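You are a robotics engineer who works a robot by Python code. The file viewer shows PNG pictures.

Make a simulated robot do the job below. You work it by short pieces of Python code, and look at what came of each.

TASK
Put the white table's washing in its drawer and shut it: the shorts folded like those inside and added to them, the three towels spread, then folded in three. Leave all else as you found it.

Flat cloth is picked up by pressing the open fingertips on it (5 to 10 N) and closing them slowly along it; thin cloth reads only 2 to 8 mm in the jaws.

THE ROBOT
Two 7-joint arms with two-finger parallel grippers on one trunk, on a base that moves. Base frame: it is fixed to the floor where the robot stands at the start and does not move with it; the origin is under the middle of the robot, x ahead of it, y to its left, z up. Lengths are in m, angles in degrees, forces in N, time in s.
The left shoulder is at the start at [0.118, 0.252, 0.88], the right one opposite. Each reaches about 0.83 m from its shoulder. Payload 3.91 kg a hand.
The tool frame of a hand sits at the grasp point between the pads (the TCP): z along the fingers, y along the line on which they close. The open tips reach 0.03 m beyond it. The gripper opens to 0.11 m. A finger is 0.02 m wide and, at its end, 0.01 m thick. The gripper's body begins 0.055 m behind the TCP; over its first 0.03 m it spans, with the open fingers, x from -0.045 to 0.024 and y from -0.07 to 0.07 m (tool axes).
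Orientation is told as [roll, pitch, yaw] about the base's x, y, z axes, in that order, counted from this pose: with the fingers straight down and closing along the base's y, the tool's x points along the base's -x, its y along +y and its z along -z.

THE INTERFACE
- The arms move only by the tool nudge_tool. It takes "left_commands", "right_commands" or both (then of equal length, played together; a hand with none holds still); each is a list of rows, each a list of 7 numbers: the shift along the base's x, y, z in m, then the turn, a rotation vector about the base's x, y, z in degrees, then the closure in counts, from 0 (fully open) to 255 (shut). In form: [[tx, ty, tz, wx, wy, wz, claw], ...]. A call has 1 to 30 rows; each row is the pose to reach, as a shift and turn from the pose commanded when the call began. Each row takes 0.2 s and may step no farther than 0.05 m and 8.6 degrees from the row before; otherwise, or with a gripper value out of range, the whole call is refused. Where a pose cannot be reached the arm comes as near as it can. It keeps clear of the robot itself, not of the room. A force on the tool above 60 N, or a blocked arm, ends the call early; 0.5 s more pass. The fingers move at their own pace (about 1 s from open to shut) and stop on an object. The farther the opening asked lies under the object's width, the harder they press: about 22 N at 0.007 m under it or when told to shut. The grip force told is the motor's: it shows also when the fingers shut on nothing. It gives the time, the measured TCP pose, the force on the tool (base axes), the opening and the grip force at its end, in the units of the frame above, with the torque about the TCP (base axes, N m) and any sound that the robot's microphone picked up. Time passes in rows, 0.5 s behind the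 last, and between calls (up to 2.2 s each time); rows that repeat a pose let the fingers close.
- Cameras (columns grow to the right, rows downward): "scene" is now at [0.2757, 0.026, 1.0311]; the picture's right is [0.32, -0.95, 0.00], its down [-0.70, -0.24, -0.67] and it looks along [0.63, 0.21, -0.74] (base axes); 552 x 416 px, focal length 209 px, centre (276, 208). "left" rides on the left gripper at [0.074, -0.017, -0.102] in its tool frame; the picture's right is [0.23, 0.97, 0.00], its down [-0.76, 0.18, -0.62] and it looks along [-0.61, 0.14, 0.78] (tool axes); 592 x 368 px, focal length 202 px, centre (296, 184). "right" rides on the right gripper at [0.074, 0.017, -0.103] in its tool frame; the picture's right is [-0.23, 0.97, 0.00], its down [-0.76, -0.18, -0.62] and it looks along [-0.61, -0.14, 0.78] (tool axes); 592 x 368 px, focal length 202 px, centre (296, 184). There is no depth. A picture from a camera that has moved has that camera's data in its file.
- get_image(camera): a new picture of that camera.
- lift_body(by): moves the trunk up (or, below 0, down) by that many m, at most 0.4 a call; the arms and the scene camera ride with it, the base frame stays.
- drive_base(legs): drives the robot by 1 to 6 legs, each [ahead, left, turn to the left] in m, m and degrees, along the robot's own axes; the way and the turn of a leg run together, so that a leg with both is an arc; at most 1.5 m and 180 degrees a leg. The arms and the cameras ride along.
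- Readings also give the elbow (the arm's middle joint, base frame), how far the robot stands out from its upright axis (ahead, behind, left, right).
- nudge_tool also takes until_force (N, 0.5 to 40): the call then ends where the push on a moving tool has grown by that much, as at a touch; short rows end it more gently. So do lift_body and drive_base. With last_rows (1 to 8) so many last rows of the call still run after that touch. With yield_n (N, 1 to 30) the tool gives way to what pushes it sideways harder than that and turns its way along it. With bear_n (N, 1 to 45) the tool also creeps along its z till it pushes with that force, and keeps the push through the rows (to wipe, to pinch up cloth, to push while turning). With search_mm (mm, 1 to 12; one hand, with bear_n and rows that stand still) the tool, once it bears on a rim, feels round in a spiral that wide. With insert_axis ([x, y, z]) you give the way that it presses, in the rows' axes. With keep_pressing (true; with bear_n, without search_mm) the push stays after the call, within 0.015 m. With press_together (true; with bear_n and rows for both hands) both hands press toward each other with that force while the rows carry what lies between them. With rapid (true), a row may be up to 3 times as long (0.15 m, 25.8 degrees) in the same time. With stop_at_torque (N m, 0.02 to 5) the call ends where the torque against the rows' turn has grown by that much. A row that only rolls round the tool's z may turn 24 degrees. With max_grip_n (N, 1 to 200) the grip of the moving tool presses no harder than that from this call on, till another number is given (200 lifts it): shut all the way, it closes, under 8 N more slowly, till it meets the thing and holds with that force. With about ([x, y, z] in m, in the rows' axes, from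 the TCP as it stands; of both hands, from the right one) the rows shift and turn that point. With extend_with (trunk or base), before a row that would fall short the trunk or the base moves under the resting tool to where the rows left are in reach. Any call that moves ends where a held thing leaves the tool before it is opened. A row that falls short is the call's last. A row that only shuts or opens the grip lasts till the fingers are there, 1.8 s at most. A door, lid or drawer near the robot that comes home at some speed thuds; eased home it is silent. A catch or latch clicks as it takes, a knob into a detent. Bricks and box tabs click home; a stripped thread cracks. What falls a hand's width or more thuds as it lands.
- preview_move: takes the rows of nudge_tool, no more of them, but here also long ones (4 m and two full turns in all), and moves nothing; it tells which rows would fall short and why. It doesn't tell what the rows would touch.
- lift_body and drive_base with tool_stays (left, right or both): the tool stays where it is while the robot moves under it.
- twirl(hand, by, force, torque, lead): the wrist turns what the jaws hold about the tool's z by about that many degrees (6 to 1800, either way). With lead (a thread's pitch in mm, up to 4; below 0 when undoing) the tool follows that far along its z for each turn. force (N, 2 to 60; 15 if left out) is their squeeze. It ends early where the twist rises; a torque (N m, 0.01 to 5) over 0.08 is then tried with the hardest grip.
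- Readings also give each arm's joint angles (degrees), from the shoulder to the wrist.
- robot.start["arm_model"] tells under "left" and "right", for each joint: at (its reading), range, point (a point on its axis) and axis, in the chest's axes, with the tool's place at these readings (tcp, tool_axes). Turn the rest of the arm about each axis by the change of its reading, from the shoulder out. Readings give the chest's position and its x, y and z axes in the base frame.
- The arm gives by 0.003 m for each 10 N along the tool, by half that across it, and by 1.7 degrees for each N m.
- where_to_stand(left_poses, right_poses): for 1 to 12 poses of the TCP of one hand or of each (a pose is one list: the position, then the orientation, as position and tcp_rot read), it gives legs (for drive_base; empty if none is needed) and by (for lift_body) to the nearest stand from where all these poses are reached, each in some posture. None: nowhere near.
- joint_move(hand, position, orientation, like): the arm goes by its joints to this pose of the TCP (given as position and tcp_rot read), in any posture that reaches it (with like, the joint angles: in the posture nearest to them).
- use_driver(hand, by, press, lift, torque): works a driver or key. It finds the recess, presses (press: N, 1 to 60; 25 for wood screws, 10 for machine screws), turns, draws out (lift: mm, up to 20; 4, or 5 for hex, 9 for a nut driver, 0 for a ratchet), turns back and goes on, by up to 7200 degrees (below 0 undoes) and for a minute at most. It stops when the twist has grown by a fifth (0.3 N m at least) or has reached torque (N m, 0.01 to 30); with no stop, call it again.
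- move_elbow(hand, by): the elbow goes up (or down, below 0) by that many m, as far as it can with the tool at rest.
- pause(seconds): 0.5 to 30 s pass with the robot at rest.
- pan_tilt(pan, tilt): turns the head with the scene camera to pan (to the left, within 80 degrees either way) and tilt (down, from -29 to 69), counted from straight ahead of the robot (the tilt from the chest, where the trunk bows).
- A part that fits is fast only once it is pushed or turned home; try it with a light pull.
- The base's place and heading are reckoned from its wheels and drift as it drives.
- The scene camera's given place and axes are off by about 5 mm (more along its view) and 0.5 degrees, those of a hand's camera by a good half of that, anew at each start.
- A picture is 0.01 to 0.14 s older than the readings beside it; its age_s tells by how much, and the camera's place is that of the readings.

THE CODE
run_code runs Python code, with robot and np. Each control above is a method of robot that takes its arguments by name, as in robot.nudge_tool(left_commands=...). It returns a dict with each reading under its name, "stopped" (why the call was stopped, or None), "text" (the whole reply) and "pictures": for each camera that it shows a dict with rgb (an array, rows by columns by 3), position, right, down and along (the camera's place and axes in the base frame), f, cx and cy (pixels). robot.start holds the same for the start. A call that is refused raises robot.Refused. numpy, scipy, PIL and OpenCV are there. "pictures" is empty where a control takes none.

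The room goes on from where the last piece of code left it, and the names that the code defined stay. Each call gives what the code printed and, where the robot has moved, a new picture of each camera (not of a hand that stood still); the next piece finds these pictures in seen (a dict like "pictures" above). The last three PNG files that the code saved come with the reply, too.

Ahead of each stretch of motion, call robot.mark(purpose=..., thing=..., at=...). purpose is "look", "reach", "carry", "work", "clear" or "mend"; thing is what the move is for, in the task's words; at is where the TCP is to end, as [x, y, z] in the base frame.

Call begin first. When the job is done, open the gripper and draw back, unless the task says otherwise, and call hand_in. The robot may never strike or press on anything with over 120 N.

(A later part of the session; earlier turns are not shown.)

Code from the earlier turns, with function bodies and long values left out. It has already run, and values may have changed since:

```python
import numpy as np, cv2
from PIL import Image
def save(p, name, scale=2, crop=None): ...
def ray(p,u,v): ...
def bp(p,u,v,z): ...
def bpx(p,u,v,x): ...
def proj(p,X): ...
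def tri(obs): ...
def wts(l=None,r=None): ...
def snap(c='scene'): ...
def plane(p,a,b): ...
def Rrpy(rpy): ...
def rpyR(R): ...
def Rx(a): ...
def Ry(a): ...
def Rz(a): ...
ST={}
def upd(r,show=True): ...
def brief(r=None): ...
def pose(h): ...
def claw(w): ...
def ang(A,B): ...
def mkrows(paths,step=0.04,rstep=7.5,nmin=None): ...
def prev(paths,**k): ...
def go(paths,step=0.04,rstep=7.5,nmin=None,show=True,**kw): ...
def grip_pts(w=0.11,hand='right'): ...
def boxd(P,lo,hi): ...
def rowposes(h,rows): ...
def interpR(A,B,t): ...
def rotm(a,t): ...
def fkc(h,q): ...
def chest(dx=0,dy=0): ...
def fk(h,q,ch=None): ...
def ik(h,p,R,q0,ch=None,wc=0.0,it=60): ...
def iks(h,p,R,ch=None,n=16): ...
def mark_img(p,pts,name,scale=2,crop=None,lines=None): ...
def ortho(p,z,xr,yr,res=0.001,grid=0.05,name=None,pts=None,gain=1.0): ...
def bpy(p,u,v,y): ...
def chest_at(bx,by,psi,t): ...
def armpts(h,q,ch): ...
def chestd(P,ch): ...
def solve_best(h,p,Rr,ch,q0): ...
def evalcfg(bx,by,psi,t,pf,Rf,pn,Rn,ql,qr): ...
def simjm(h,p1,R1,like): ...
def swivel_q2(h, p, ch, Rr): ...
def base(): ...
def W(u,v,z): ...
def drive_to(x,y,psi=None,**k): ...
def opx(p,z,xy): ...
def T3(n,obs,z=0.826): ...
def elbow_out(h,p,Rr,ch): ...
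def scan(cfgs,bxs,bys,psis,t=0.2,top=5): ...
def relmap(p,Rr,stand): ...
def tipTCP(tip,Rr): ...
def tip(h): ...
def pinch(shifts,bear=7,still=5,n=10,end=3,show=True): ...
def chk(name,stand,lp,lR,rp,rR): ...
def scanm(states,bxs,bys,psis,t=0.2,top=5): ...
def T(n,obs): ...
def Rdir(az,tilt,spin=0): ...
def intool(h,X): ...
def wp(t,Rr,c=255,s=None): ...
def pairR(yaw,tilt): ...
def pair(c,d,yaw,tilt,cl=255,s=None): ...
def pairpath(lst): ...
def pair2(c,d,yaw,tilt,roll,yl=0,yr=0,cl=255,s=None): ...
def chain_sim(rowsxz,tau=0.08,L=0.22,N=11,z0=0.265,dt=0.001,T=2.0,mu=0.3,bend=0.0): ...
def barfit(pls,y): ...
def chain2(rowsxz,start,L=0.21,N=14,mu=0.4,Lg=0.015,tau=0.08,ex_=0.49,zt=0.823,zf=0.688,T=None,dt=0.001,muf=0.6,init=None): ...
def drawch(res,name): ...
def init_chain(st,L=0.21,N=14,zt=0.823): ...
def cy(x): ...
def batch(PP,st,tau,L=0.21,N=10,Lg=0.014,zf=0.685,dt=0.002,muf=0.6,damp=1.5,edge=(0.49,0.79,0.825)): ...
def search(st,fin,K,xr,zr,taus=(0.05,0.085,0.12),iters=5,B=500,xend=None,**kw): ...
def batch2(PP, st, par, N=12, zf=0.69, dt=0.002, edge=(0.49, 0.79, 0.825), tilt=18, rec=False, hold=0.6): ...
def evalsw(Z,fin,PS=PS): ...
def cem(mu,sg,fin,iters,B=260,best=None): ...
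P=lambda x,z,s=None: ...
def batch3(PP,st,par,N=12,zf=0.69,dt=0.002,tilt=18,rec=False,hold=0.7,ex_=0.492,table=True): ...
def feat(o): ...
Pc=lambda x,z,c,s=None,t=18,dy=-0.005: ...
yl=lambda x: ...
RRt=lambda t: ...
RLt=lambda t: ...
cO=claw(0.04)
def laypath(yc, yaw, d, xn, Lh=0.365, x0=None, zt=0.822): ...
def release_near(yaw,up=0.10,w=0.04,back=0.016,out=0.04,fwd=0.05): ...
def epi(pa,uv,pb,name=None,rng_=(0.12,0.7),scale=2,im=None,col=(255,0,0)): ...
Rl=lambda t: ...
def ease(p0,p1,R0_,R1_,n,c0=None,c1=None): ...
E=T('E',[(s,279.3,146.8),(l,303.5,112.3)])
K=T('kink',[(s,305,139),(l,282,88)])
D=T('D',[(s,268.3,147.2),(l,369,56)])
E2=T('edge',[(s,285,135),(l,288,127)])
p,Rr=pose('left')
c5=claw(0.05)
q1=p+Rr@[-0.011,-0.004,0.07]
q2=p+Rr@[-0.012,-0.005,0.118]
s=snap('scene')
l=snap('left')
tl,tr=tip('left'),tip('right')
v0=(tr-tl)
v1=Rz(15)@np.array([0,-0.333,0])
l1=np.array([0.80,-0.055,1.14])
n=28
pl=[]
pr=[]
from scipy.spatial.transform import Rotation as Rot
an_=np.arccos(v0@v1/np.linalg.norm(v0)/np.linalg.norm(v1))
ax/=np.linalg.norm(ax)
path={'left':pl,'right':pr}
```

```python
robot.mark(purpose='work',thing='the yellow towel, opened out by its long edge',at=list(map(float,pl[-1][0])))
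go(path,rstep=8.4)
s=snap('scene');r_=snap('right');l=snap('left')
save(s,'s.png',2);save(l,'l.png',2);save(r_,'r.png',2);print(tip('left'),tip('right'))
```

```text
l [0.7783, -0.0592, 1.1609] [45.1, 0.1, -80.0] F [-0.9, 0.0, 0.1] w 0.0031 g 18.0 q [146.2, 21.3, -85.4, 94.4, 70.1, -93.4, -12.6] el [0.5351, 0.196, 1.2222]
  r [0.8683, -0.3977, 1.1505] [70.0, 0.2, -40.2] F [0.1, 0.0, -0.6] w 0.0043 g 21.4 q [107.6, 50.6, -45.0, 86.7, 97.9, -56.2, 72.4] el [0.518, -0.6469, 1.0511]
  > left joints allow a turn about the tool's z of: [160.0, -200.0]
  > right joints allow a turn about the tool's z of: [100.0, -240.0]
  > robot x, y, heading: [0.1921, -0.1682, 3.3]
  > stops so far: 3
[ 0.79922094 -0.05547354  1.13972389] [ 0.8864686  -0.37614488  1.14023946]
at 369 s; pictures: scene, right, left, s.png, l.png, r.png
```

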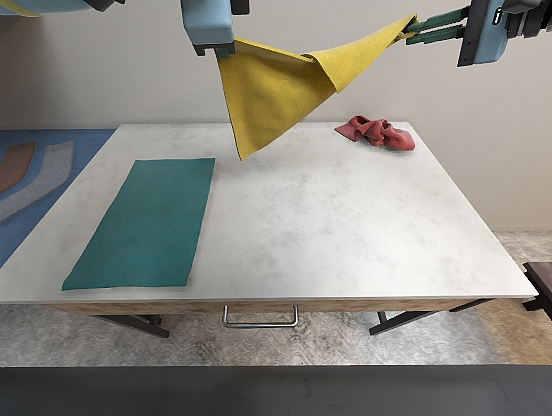

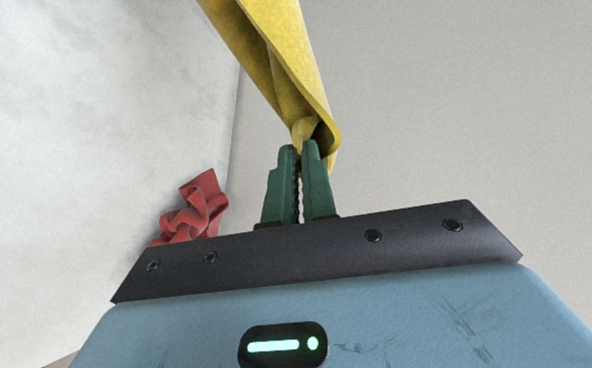

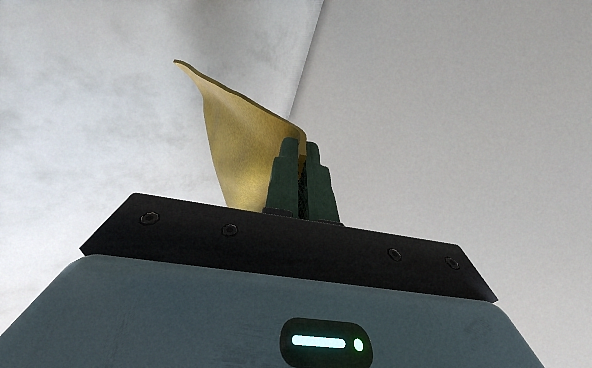

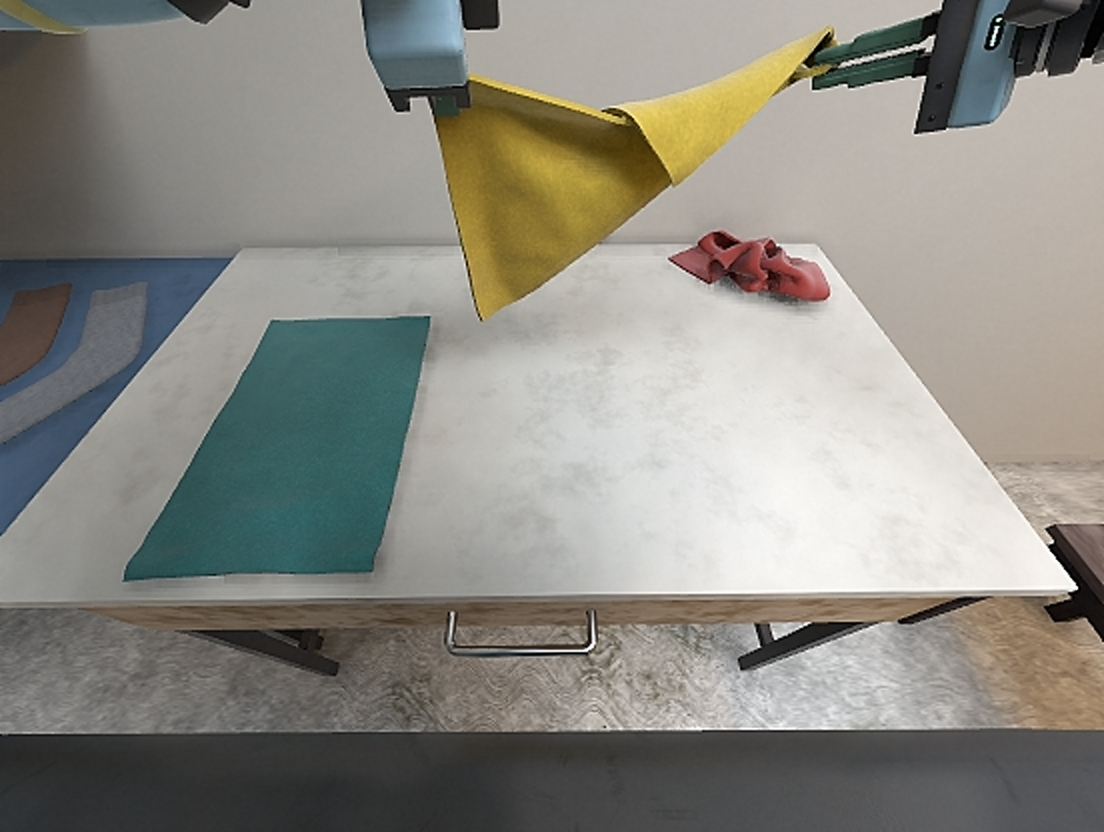

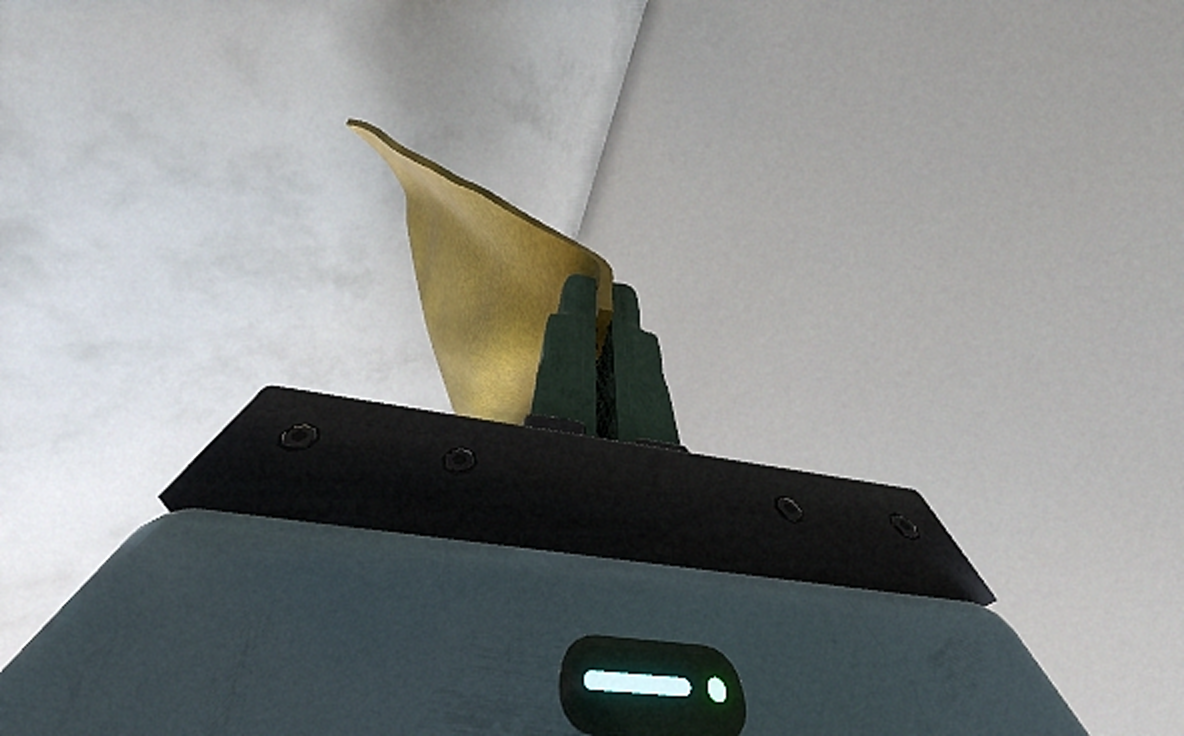

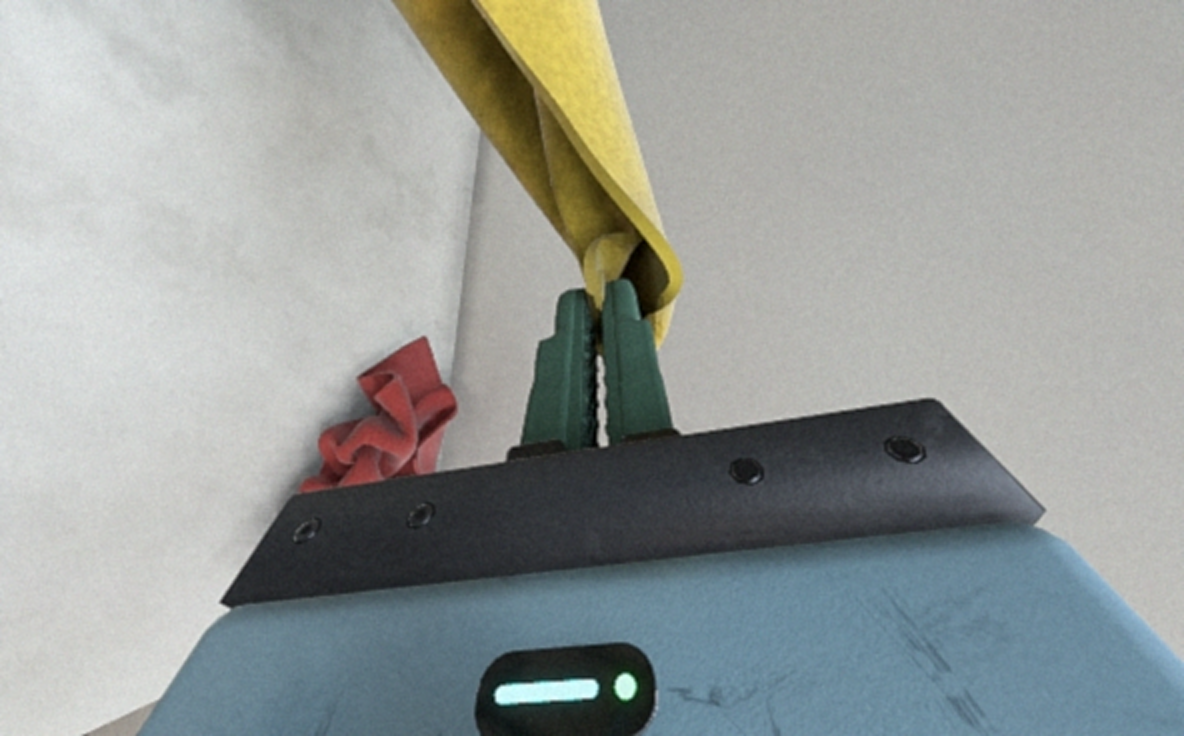

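```python
s=snap('scene');l=snap('left')
save(s,'s.png',6,crop=(200,0,430,175))
D=T('D',[(s,241,160),(l,174,61)]);print(D-tip('left'))
e=Rz(15)@np.array([1.,0,0]);vv=Rz(15)@np.array([0,-0.333,0]);E1=np.array([0.59,-0.11,0])
Lh=0.228
pts=[(0.30,Lh+0.045,50,0.035),(0.305,Lh+0.018,50,0.012),(0.29,Lh+0.0,50,0.012),(0.23,Lh-0.018,47,0.018),(0.16,Lh-0.06,44,0.028),(0.095,0.112,41,0.03),(0.035,0.052,38,0.028),(0.0,0.016,36,0.018)]
pl=[];pr=[]
for d,h,t,st in pts:
    p=E1+e*d+[0,0,0.822+h]
    pl.append(wp(p,Rdir(6,t,-90),255,st));pr.append(wp(p+vv+[0,0,0.035*max(0,1-h/0.12)],Rdir(50,t+20,-90),255,st))
path={'left':pl,'right':pr}
o=prev(path)
```

```text
D [ 0.7998 -0.0513  0.9148] [[0.4, -0.2], [-0.6, -0.9]]
[ 0.00058636  0.00413277 -0.22497276]
rows 24
every row is in reach
at 369 s; pictures: scene, s.png
```

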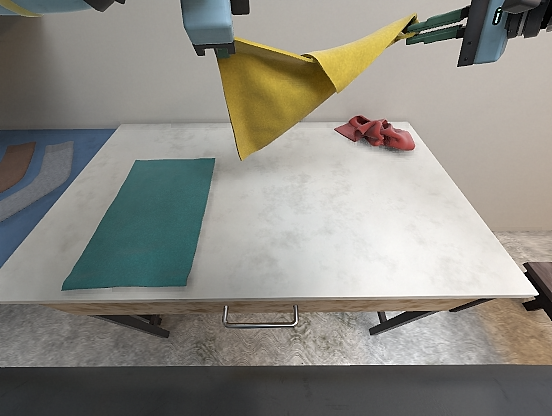

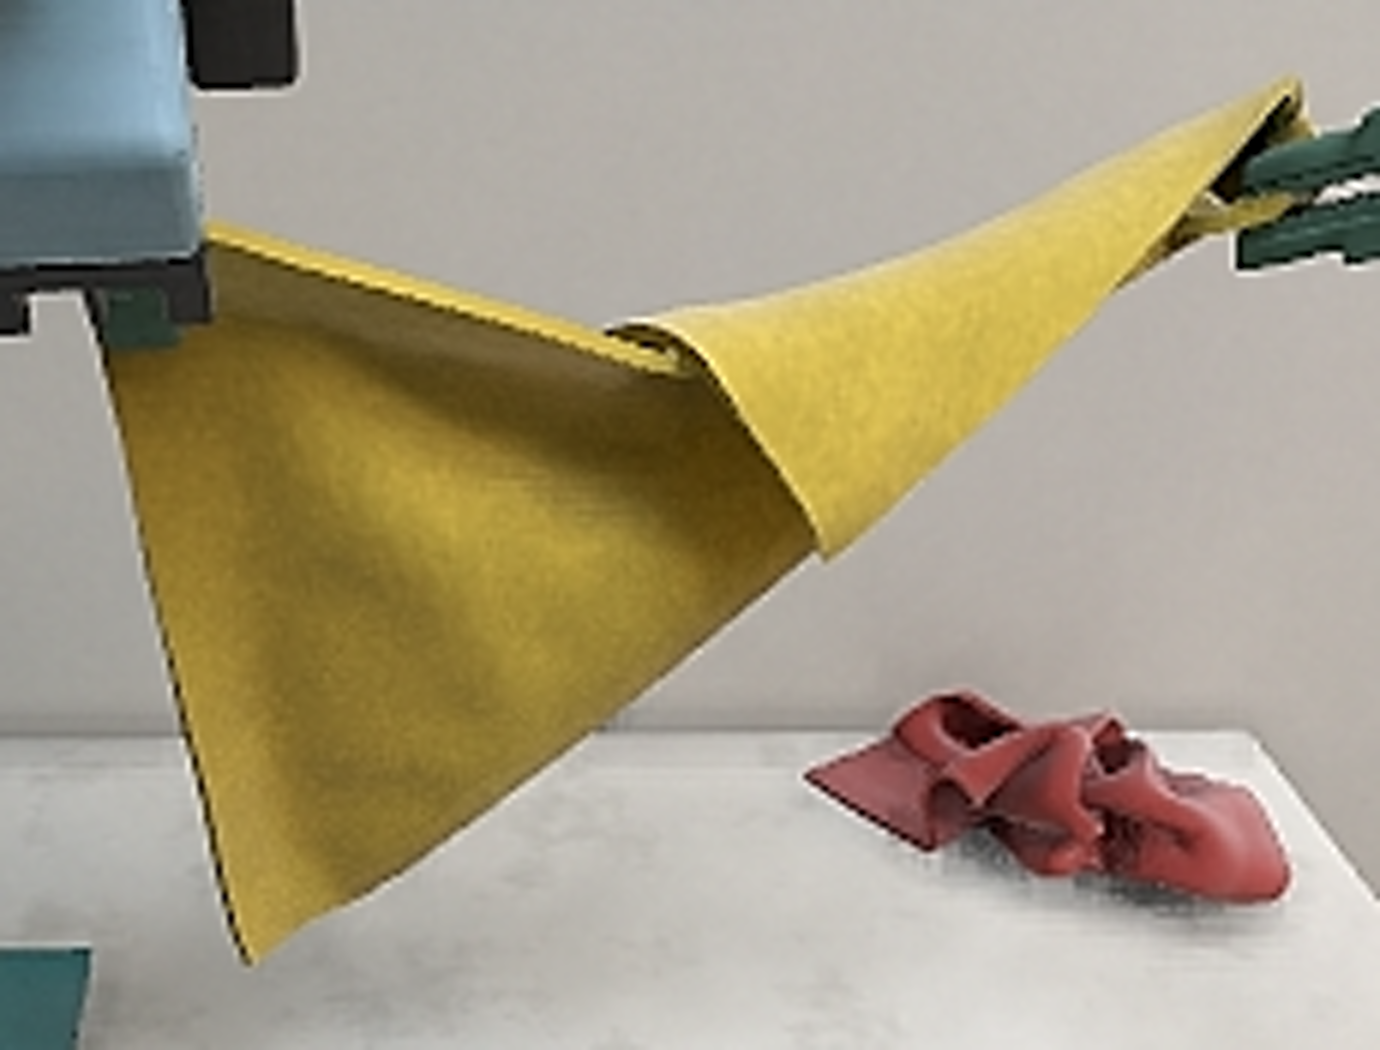

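```python
Lh=0.222
pts=[(0.30,Lh+0.04,50,0.03),(0.305,Lh+0.014,50,0.012),(0.285,Lh+0.0,50,0.012),(0.225,Lh-0.016,47,0.018),(0.16,Lh-0.055,44,0.028),(0.095,0.112,41,0.03),(0.035,0.052,38,0.028),(0.0,0.014,36,0.018)]
pl=[];pr=[]
for d,h,t,st in pts:
    p=E1+e*d+[0,0,0.822+h]
    pl.append(wp(p,Rdir(6,t,-90),255,st));pr.append(wp(p+vv+[0,0,0.035*max(0,1-h/0.12)],Rdir(50,t+20,-90),255,st))
path={'left':pl,'right':pr}
o=prev(path)
if 'every row' in o['text']:
    robot.mark(purpose='work',thing="the yellow towel, its short edge laid flat",at=list(map(float,pl[-1][0])))
    go(path)
    s=snap('scene');r_=snap('right');l=snap('left')
    ortho(s,0.82,(0.45,1.05),(-0.6,0.1),res=0.0007,name='s.png');save(l,'l.png',2);save(r_,'r.png',2);print(tip('left'),tip('right'))
```

```text
rows 26
every row is in reach
  l [0.5729, -0.1114, 0.86] [35.8, -0.2, -83.8] F [-0.6, 0.2, 0.4] w 0.0031 g 17.8 q [119.6, 14.2, -104.0, 134.0, 49.3, -100.9, 33.6] el [0.5772, 0.1581, 1.07]
  r [0.6605, -0.4509, 0.883] [56.1, 0.0, -39.9] F [0.4, -0.2, -0.5] w 0.0043 g 22.1 q [63.4, 90.9, -52.1, 128.0, 98.4, -19.5, 66.4] el [0.3219, -0.747, 1.079]
  > left joints allow a turn about the tool's z of: [210.0, -150.0]
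  > right joints allow a turn about the tool's z of: [100.0, -240.0]
  > robot x, y, heading: [0.1921, -0.1682, 3.3]
  > stops so far: 3
[ 0.59035526 -0.10958919  0.83566823] [ 0.67647233 -0.4317973   0.86626765]
at 375 s; pictures: scene, right, left, s.png, l.png, r.png
```

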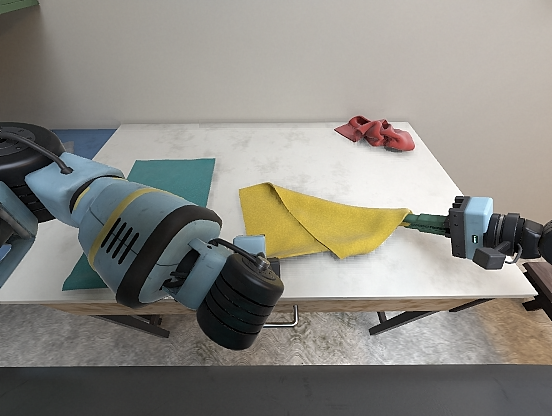

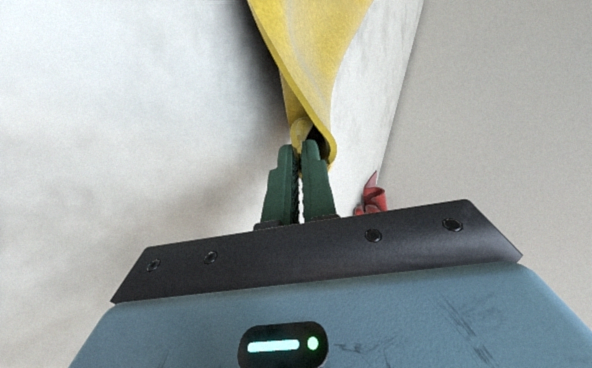

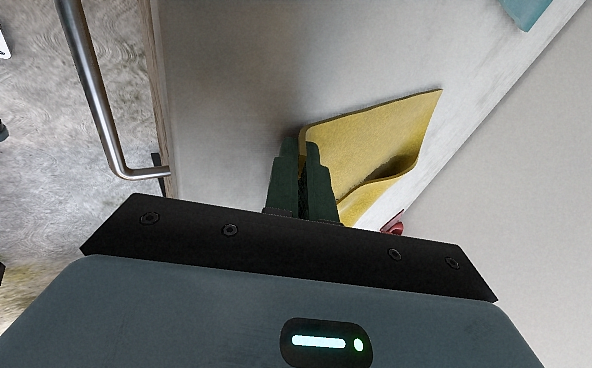

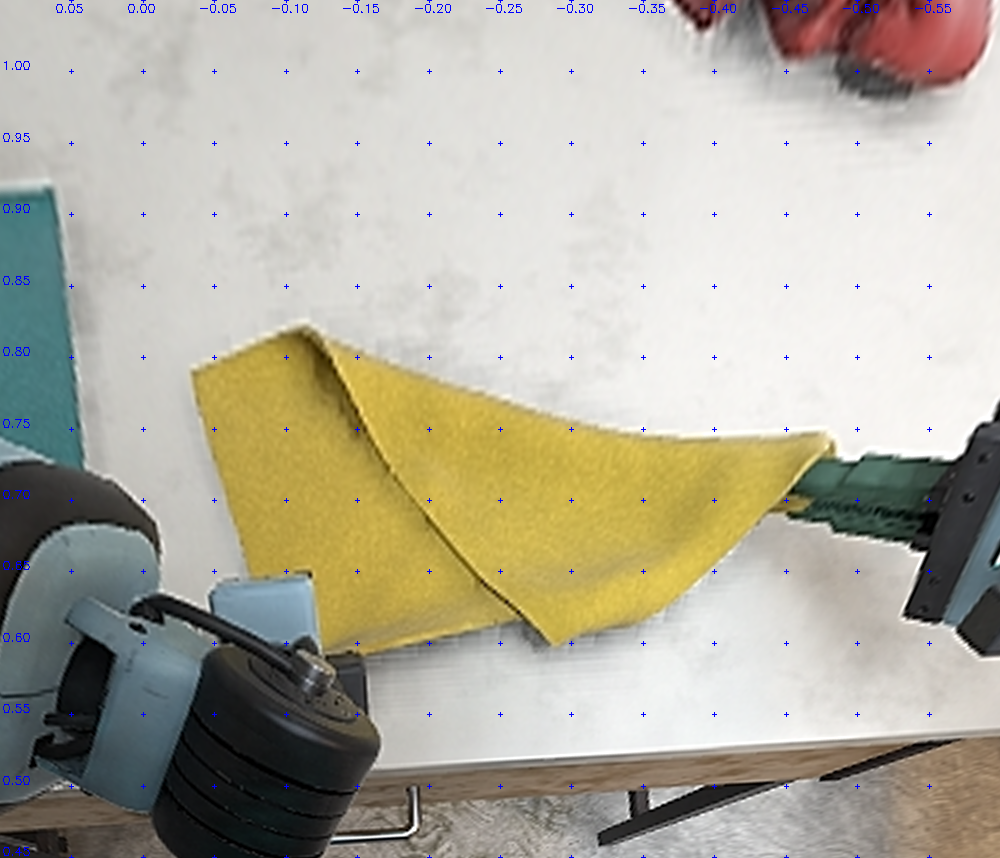

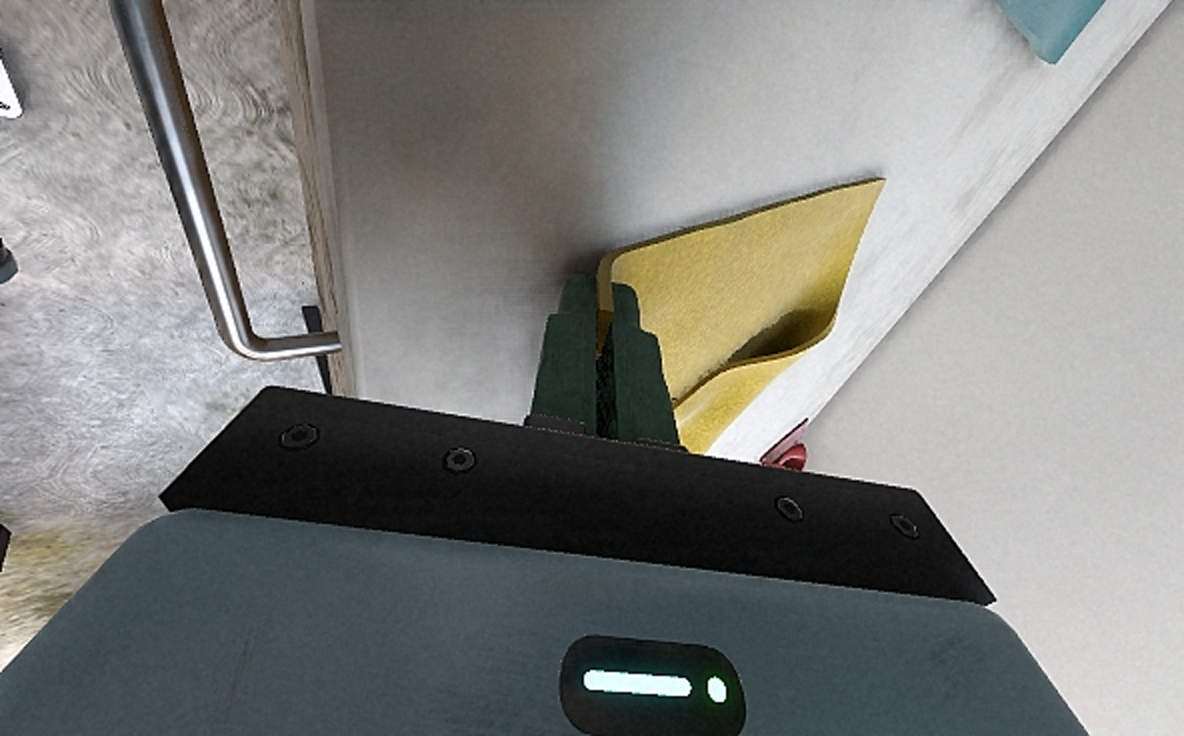

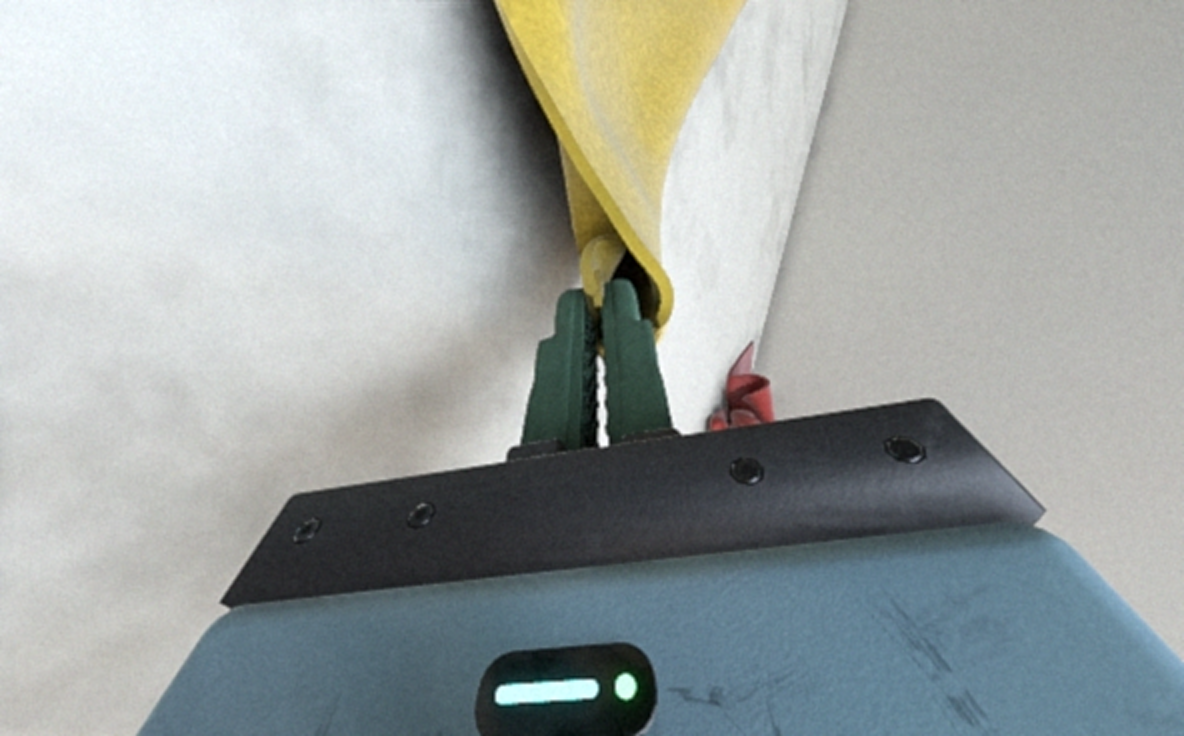

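```python
tl,tr=tip('left'),tip('right');RLc,RRc=pose('left')[1],pose('right')[1];c3=claw(0.028)
RLp,RRp=pairR(-74,0)
Dg=np.array([0.781,-0.054,0.868]);Eg=np.array([0.582,-0.113,0.868])
pl=[wp(tl+[0,0,0.002],RLc,225,0.01),wp(tl+[0,0,0.004],RLc,c3,0.01),wp(tl-RLc[:,2]*0.012+[0,0,0.004],RLc,c3,0.01),wp(tl-RLc[:,2]*0.045+[0,0,0.008],RLc,c3,0.02),
    wp([0.64,-0.075,0.92],Rdir(-15,20,-90),cO,0.04),wp([0.76,-0.05,0.91],Rdir(-60,4,-90),cO,0.04),wp(Dg,RLp,cO,0.025)]
pr=[wp(tr,RRc,225,0.01),wp(tr,RRc,c3,0.01),wp(tr-RRc[:,2]*0.012,RRc,c3,0.01),wp(tr-RRc[:,2]*0.06,RRc,c3,0.025),
    wp([0.63,-0.40,0.935],Rdir(70,36,-90),cO,0.04),wp([0.585,-0.19,0.915],Rdir(98,8,-90),cO,0.045),wp(Eg,RRp,cO,0.03)]
path={'left':pl,'right':pr}
o=prev(path)
if 'every row' in o['text']:
    robot.mark(purpose='reach',thing="the yellow towel's short-edge corners",at=list(map(float,Dg)))
    go(path)
    s=snap('scene');r_=snap('right');l=snap('left')
    save(l,'l.png',2);save(r_,'r.png',2)
    a=ortho(l,0.822,(0.72,0.86),(-0.12,0.02),res=0.0003,grid=0.02,pts=[tip('left')]);b_=ortho(r_,0.822,(0.52,0.66),(-0.18,-0.04),res=0.0003,grid=0.02,pts=[tip('right')])
    Image.fromarray(np.hstack([a[:466],b_[:466]])).save('o.png');print(tip('left'),tip('right'))
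```

```text
rows 21
every row is in reach
  l [0.7806, -0.054, 0.8978] [-0.2, 0.0, -164.1] F [-0.9, 0.0, 0.7] w 0.0398 g 0.1 q [125.4, 16.9, -96.4, 73.7, 95.5, -86.5, -110.9] el [0.5731, 0.173, 1.1049]
  r [0.5813, -0.1127, 0.8983] [0.0, 0.0, 16.0] F [-0.5, -1.1, -0.2] w 0.0406 g 0.1 q [112.7, 8.1, -81.2, 107.2, 84.4, -99.7, 85.0] el [0.6101, -0.416, 1.0401]
  > left joints allow a turn about the tool's z of: [60.0, -300.0]
  > right joints allow a turn about the tool's z of: [90.0, -250.0]
  > robot x, y, heading: [0.1921, -0.1682, 3.3]
  > stops so far: 3
[ 0.78057131 -0.05389929  0.86780018] [ 0.5813 -0.1127  0.8683]
at 379 s; pictures: scene, right, left, l.png, r.png, o.png
```

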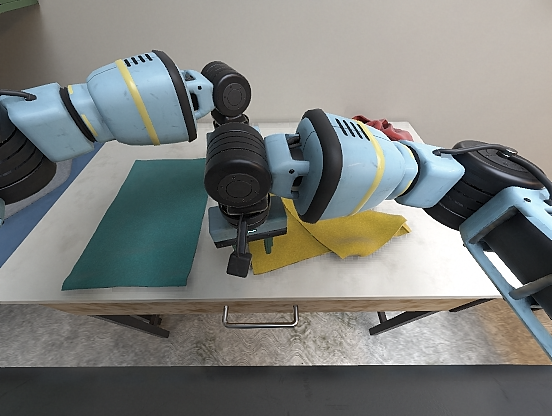

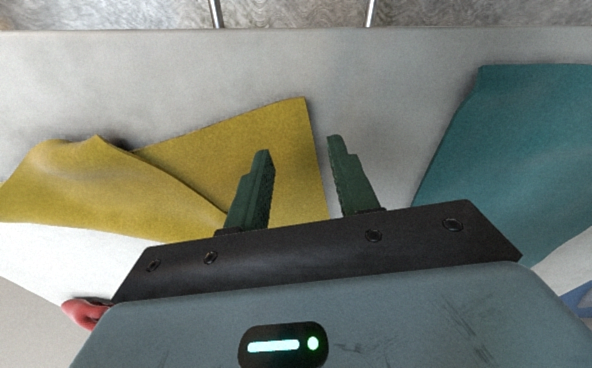

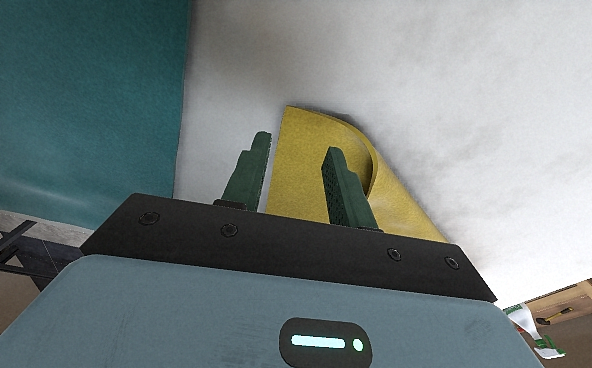

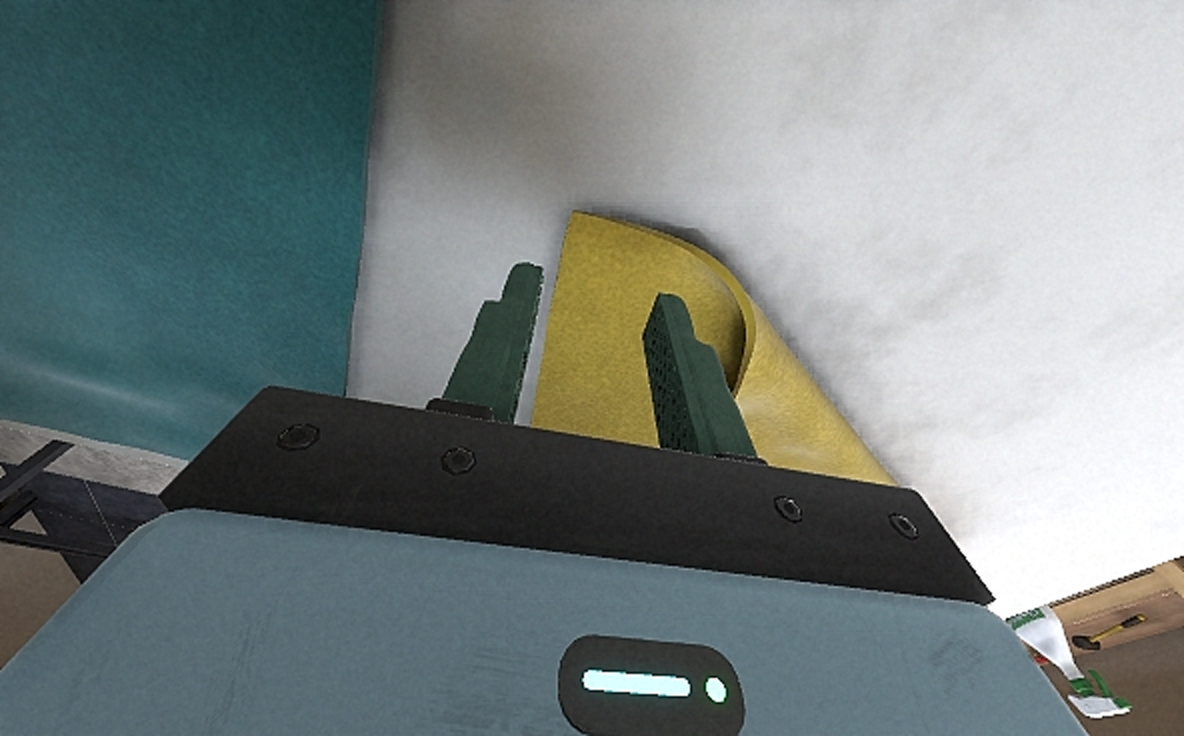

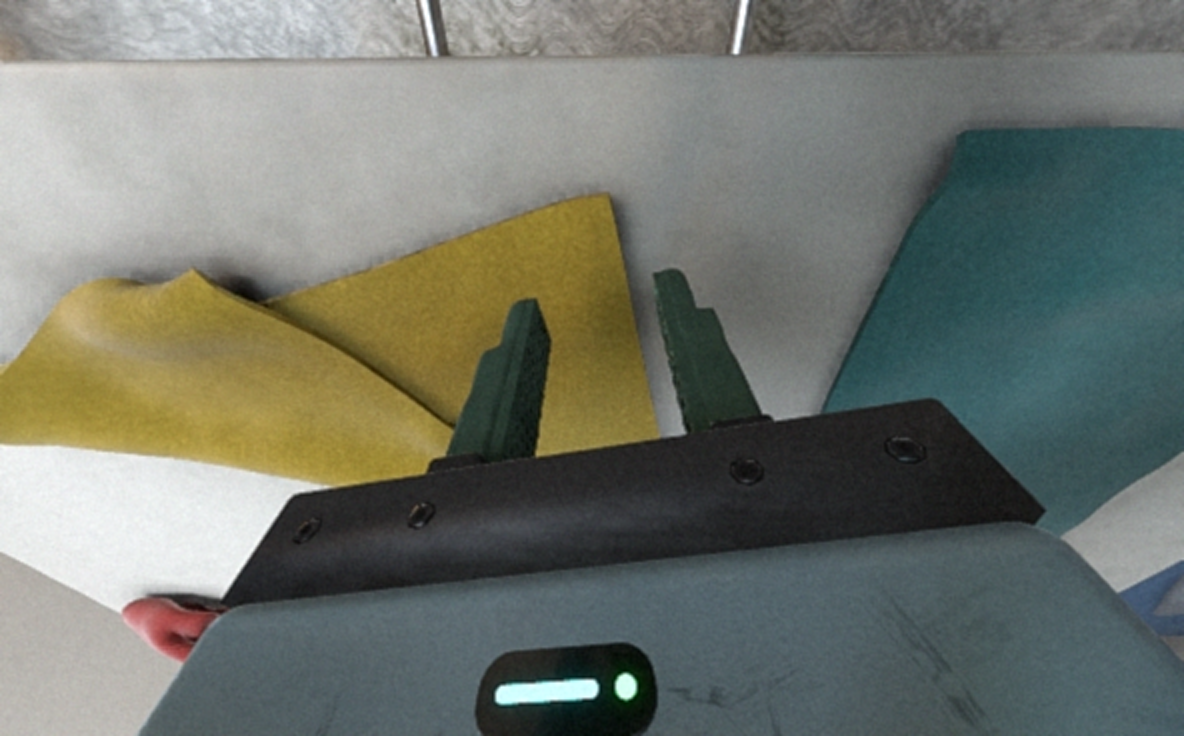

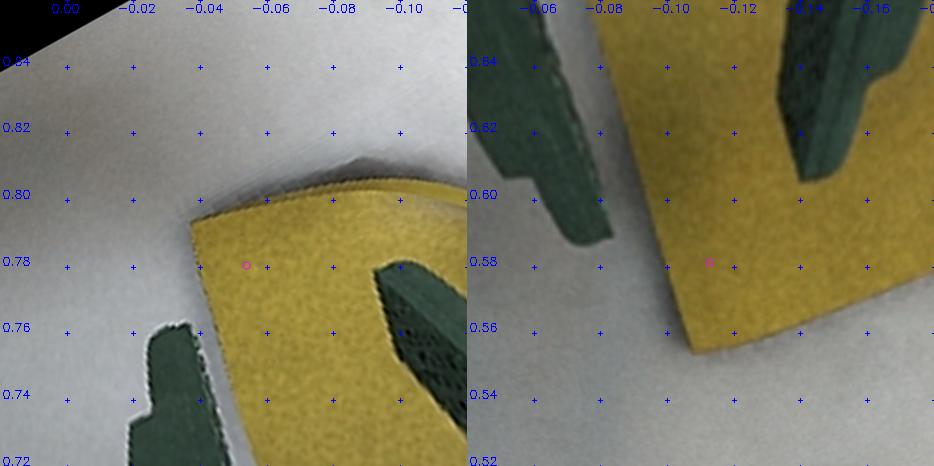

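```python
gL=np.array([0.785,-0.0563,0.825]);gR=np.array([0.572,-0.1195,0.825])
go({'left':[wp(gL,RLp,cO,0.016)],'right':[wp(gR,RRp,cO,0.016)]},show=False)
pinch({'left':[0,0,0],'right':[0,0,0]},bear=6,still=4,n=9,end=2)
ok=ST['left_gripper_width']>0.002 and ST['right_gripper_width']>0.002
if ok:
    dT=float(np.linalg.norm((tip('left')-tip('right'))[:2]));c0=(tip('left')+tip('right'))/2;print(dT,c0)
    path=pairpath([pair(c0+[0.002,-0.006,0.03],dT,-73,0,255,0.015),pair([0.71,-0.15,0.99],dT,-52,10,255,0.04),pair([0.74,-0.175,1.14],dT,-22,28,255,0.04),pair([0.77,-0.165,1.235],dT,3,42,255,0.03)])
    o=prev(path)
    if 'every row' in o['text']:
        robot.mark(purpose='carry',thing='the yellow towel, lifted to hang free',at=list(map(float,path['left'][-1][0])))
        go(path)
s=snap('scene');r_=snap('right');l=snap('left')
save(s,'s.png',2);save(l,'l.png',2);save(r_,'r.png',2);print(tip('left'),tip('right'))
```

```text
l [0.7852, -0.0571, 0.8529] [0.3, 0.2, -164.0] F [-1.2, -0.1, 5.6] w 0.0043 g 21.8 q [121.4, 15.8, -98.5, 71.6, 93.0, -81.9, -111.5] el [0.5749, 0.1671, 1.0819]
  r [0.5729, -0.1203, 0.8511] [-0.2, -0.1, 15.8] F [0.3, -1.7, 5.1] w 0.0043 g 21.6 q [108.0, 9.8, -85.3, 109.2, 78.8, -96.6, 85.5] el [0.6039, -0.4252, 1.0121]
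  > left joints allow a turn about the tool's z of: [60.0, -280.0]
  > right joints allow a turn about the tool's z of: [90.0, -250.0]
  > robot x, y, heading: [0.1921, -0.1682, 3.3]
  > stops so far: 3
0.22155960574691863 [ 0.67916143 -0.08880432  0.82200041]
rows 17
every row is in reach
  l [0.7438, -0.055, 1.2543] [42.0, -0.2, -87.1] F [-0.6, -0.4, 0.4] w 0.0043 g 22.0 q [156.6, 22.1, -82.4, 87.9, 84.1, -94.7, -24.9] el [0.502, 0.199, 1.274]
  r [0.7558, -0.2767, 1.2553] [-41.7, 0.2, 93.3] F [0.4, -0.3, -0.8] w 0.0043 g 22.1 q [156.6, 30.0, -82.3, 91.8, 85.0, -94.8, -29.0] el [0.5288, -0.544, 1.264]
  > left joints allow a turn about the tool's z of: [140.0, -200.0]
  > right joints allow a turn about the tool's z of: [200.0, -140.0]
  > robot x, y, heading: [0.1921, -0.1682, 3.3]
  > stops so far: 3
[ 0.76385215 -0.05406212  1.23200579] [ 0.77572832 -0.27562926  1.23290099]
at 389 s; pictures: scene, right, left, s.png, l.png, r.png
```

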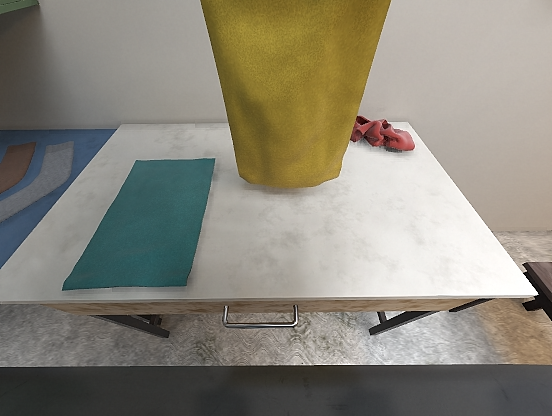

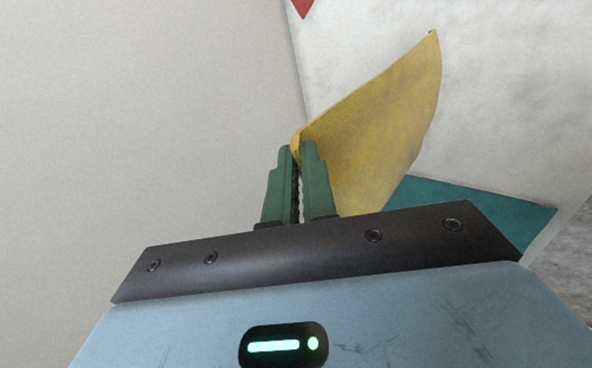

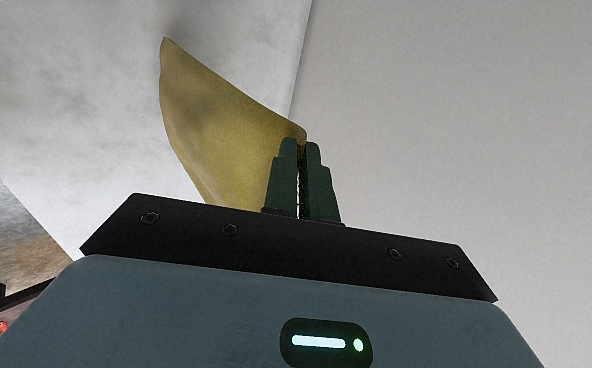

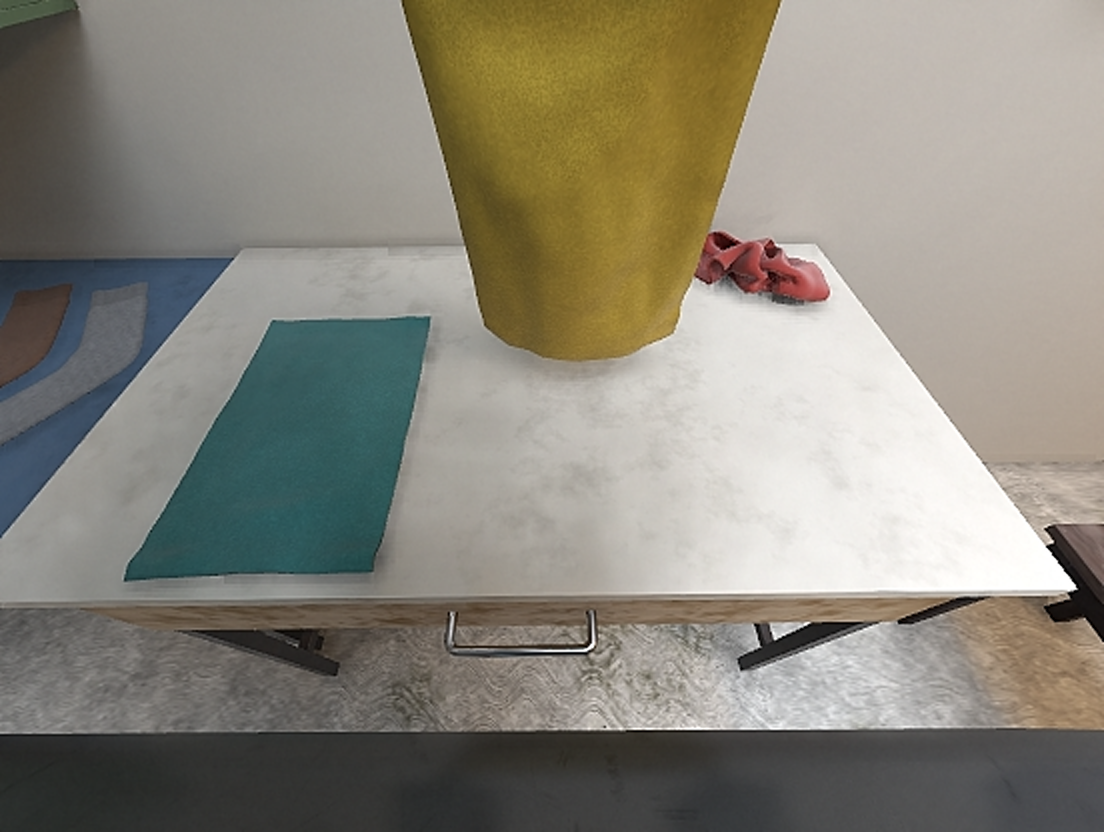

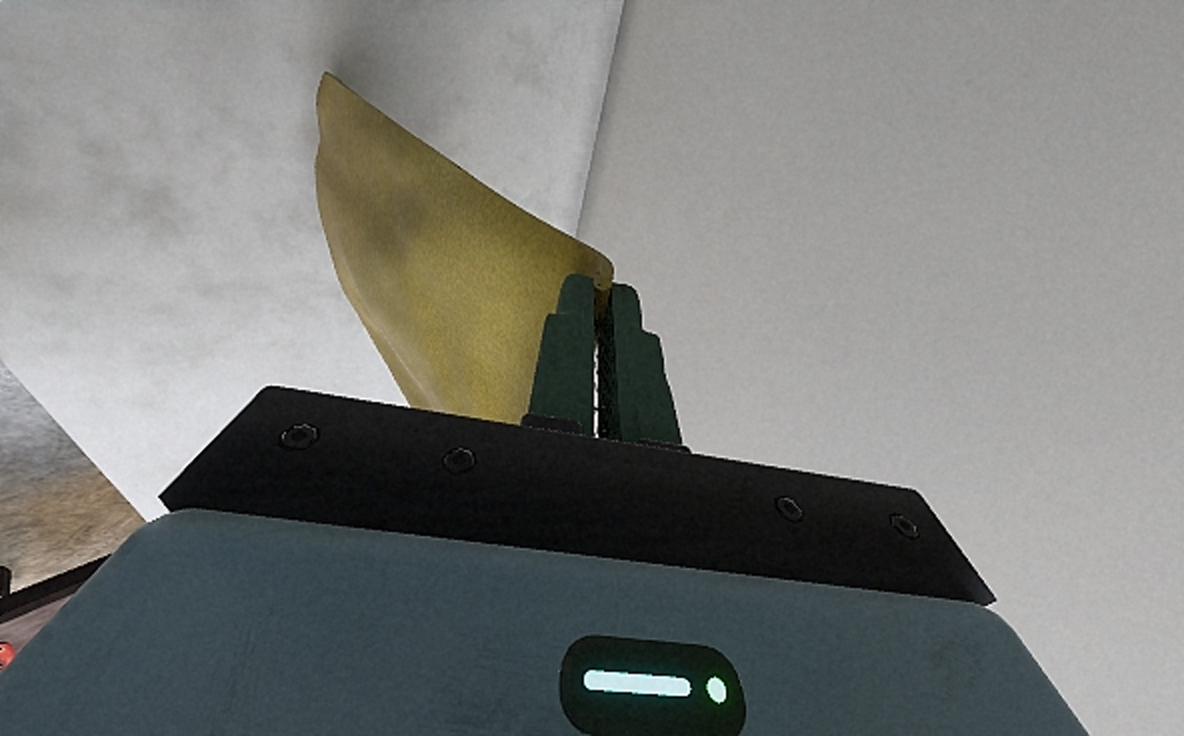

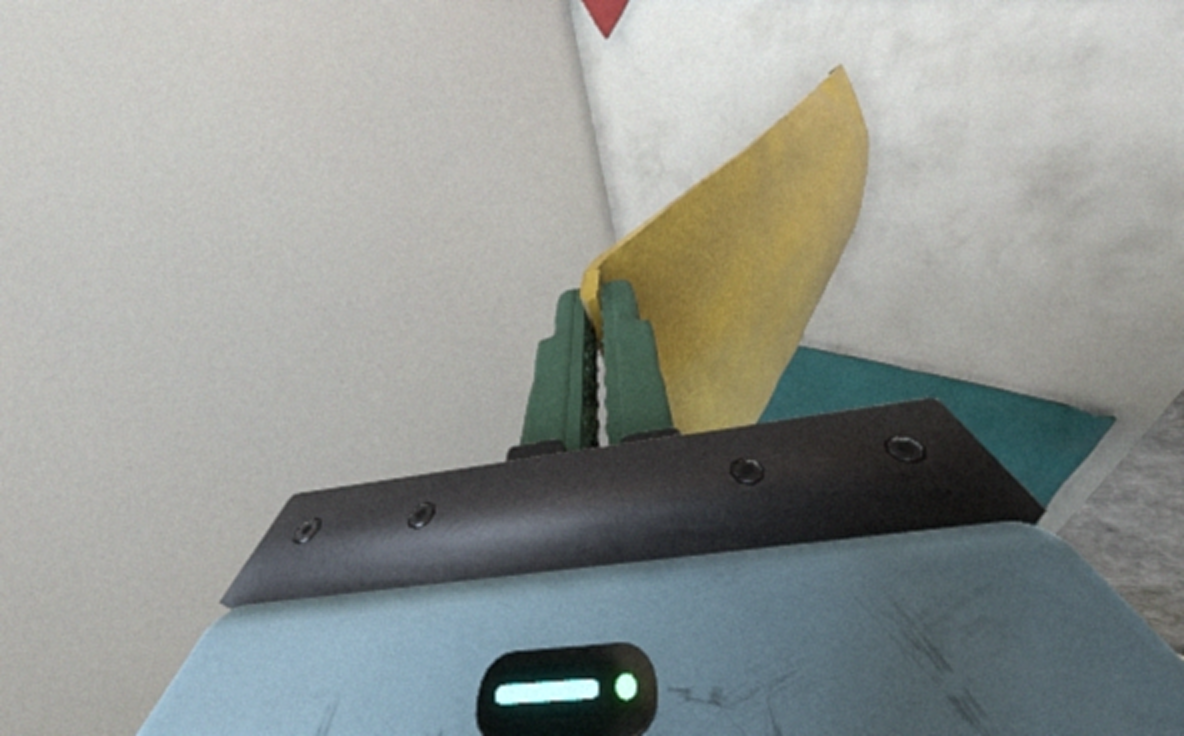

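```python
path=laypath(-0.128,3.0,dT,0.557,Lh=0.368)
o=prev(path)
if 'every row' in o['text']:
    robot.mark(purpose='work',thing='the yellow towel, spread flat',at=list(map(float,path['left'][-1][0])))
    go(path)
    s=snap('scene');r_=snap('right');l=snap('left')
    ortho(s,0.82,(0.45,1.15),(-0.66,0.1),res=0.0007,name='s.png');save(l,'l.png',2);save(r_,'r.png',2);print(tip('left'),tip('right'))
```

```text
rows 30
every row is in reach
  l [0.5519, -0.0249, 0.8577] [0.1, -0.1, -86.9] F [-0.2, 0.0, 0.7] w 0.0043 g 21.9 q [122.2, 37.4, -98.6, 130.6, 85.6, -83.3, 3.4] el [0.523, 0.2809, 1.0851]
  r [0.5627, -0.2455, 0.8576] [-0.3, 0.2, 92.9] F [0.5, -0.3, -0.2] w 0.0043 g 21.8 q [121.2, 32.0, -97.3, 128.5, 85.4, -84.5, 7.0] el [0.5841, -0.551, 1.0809]
  > left joints allow a turn about the tool's z of: [170.0, -170.0]
  > right joints allow a turn about the tool's z of: [160.0, -180.0]
  > robot x, y, heading: [0.1921, -0.1682, 3.3]
  > stops so far: 3
[ 0.55195511 -0.02494945  0.82770009] [ 0.56286218 -0.24559664  0.82760059]
at 398 s; pictures: scene, right, left, s.png, l.png, r.png
```

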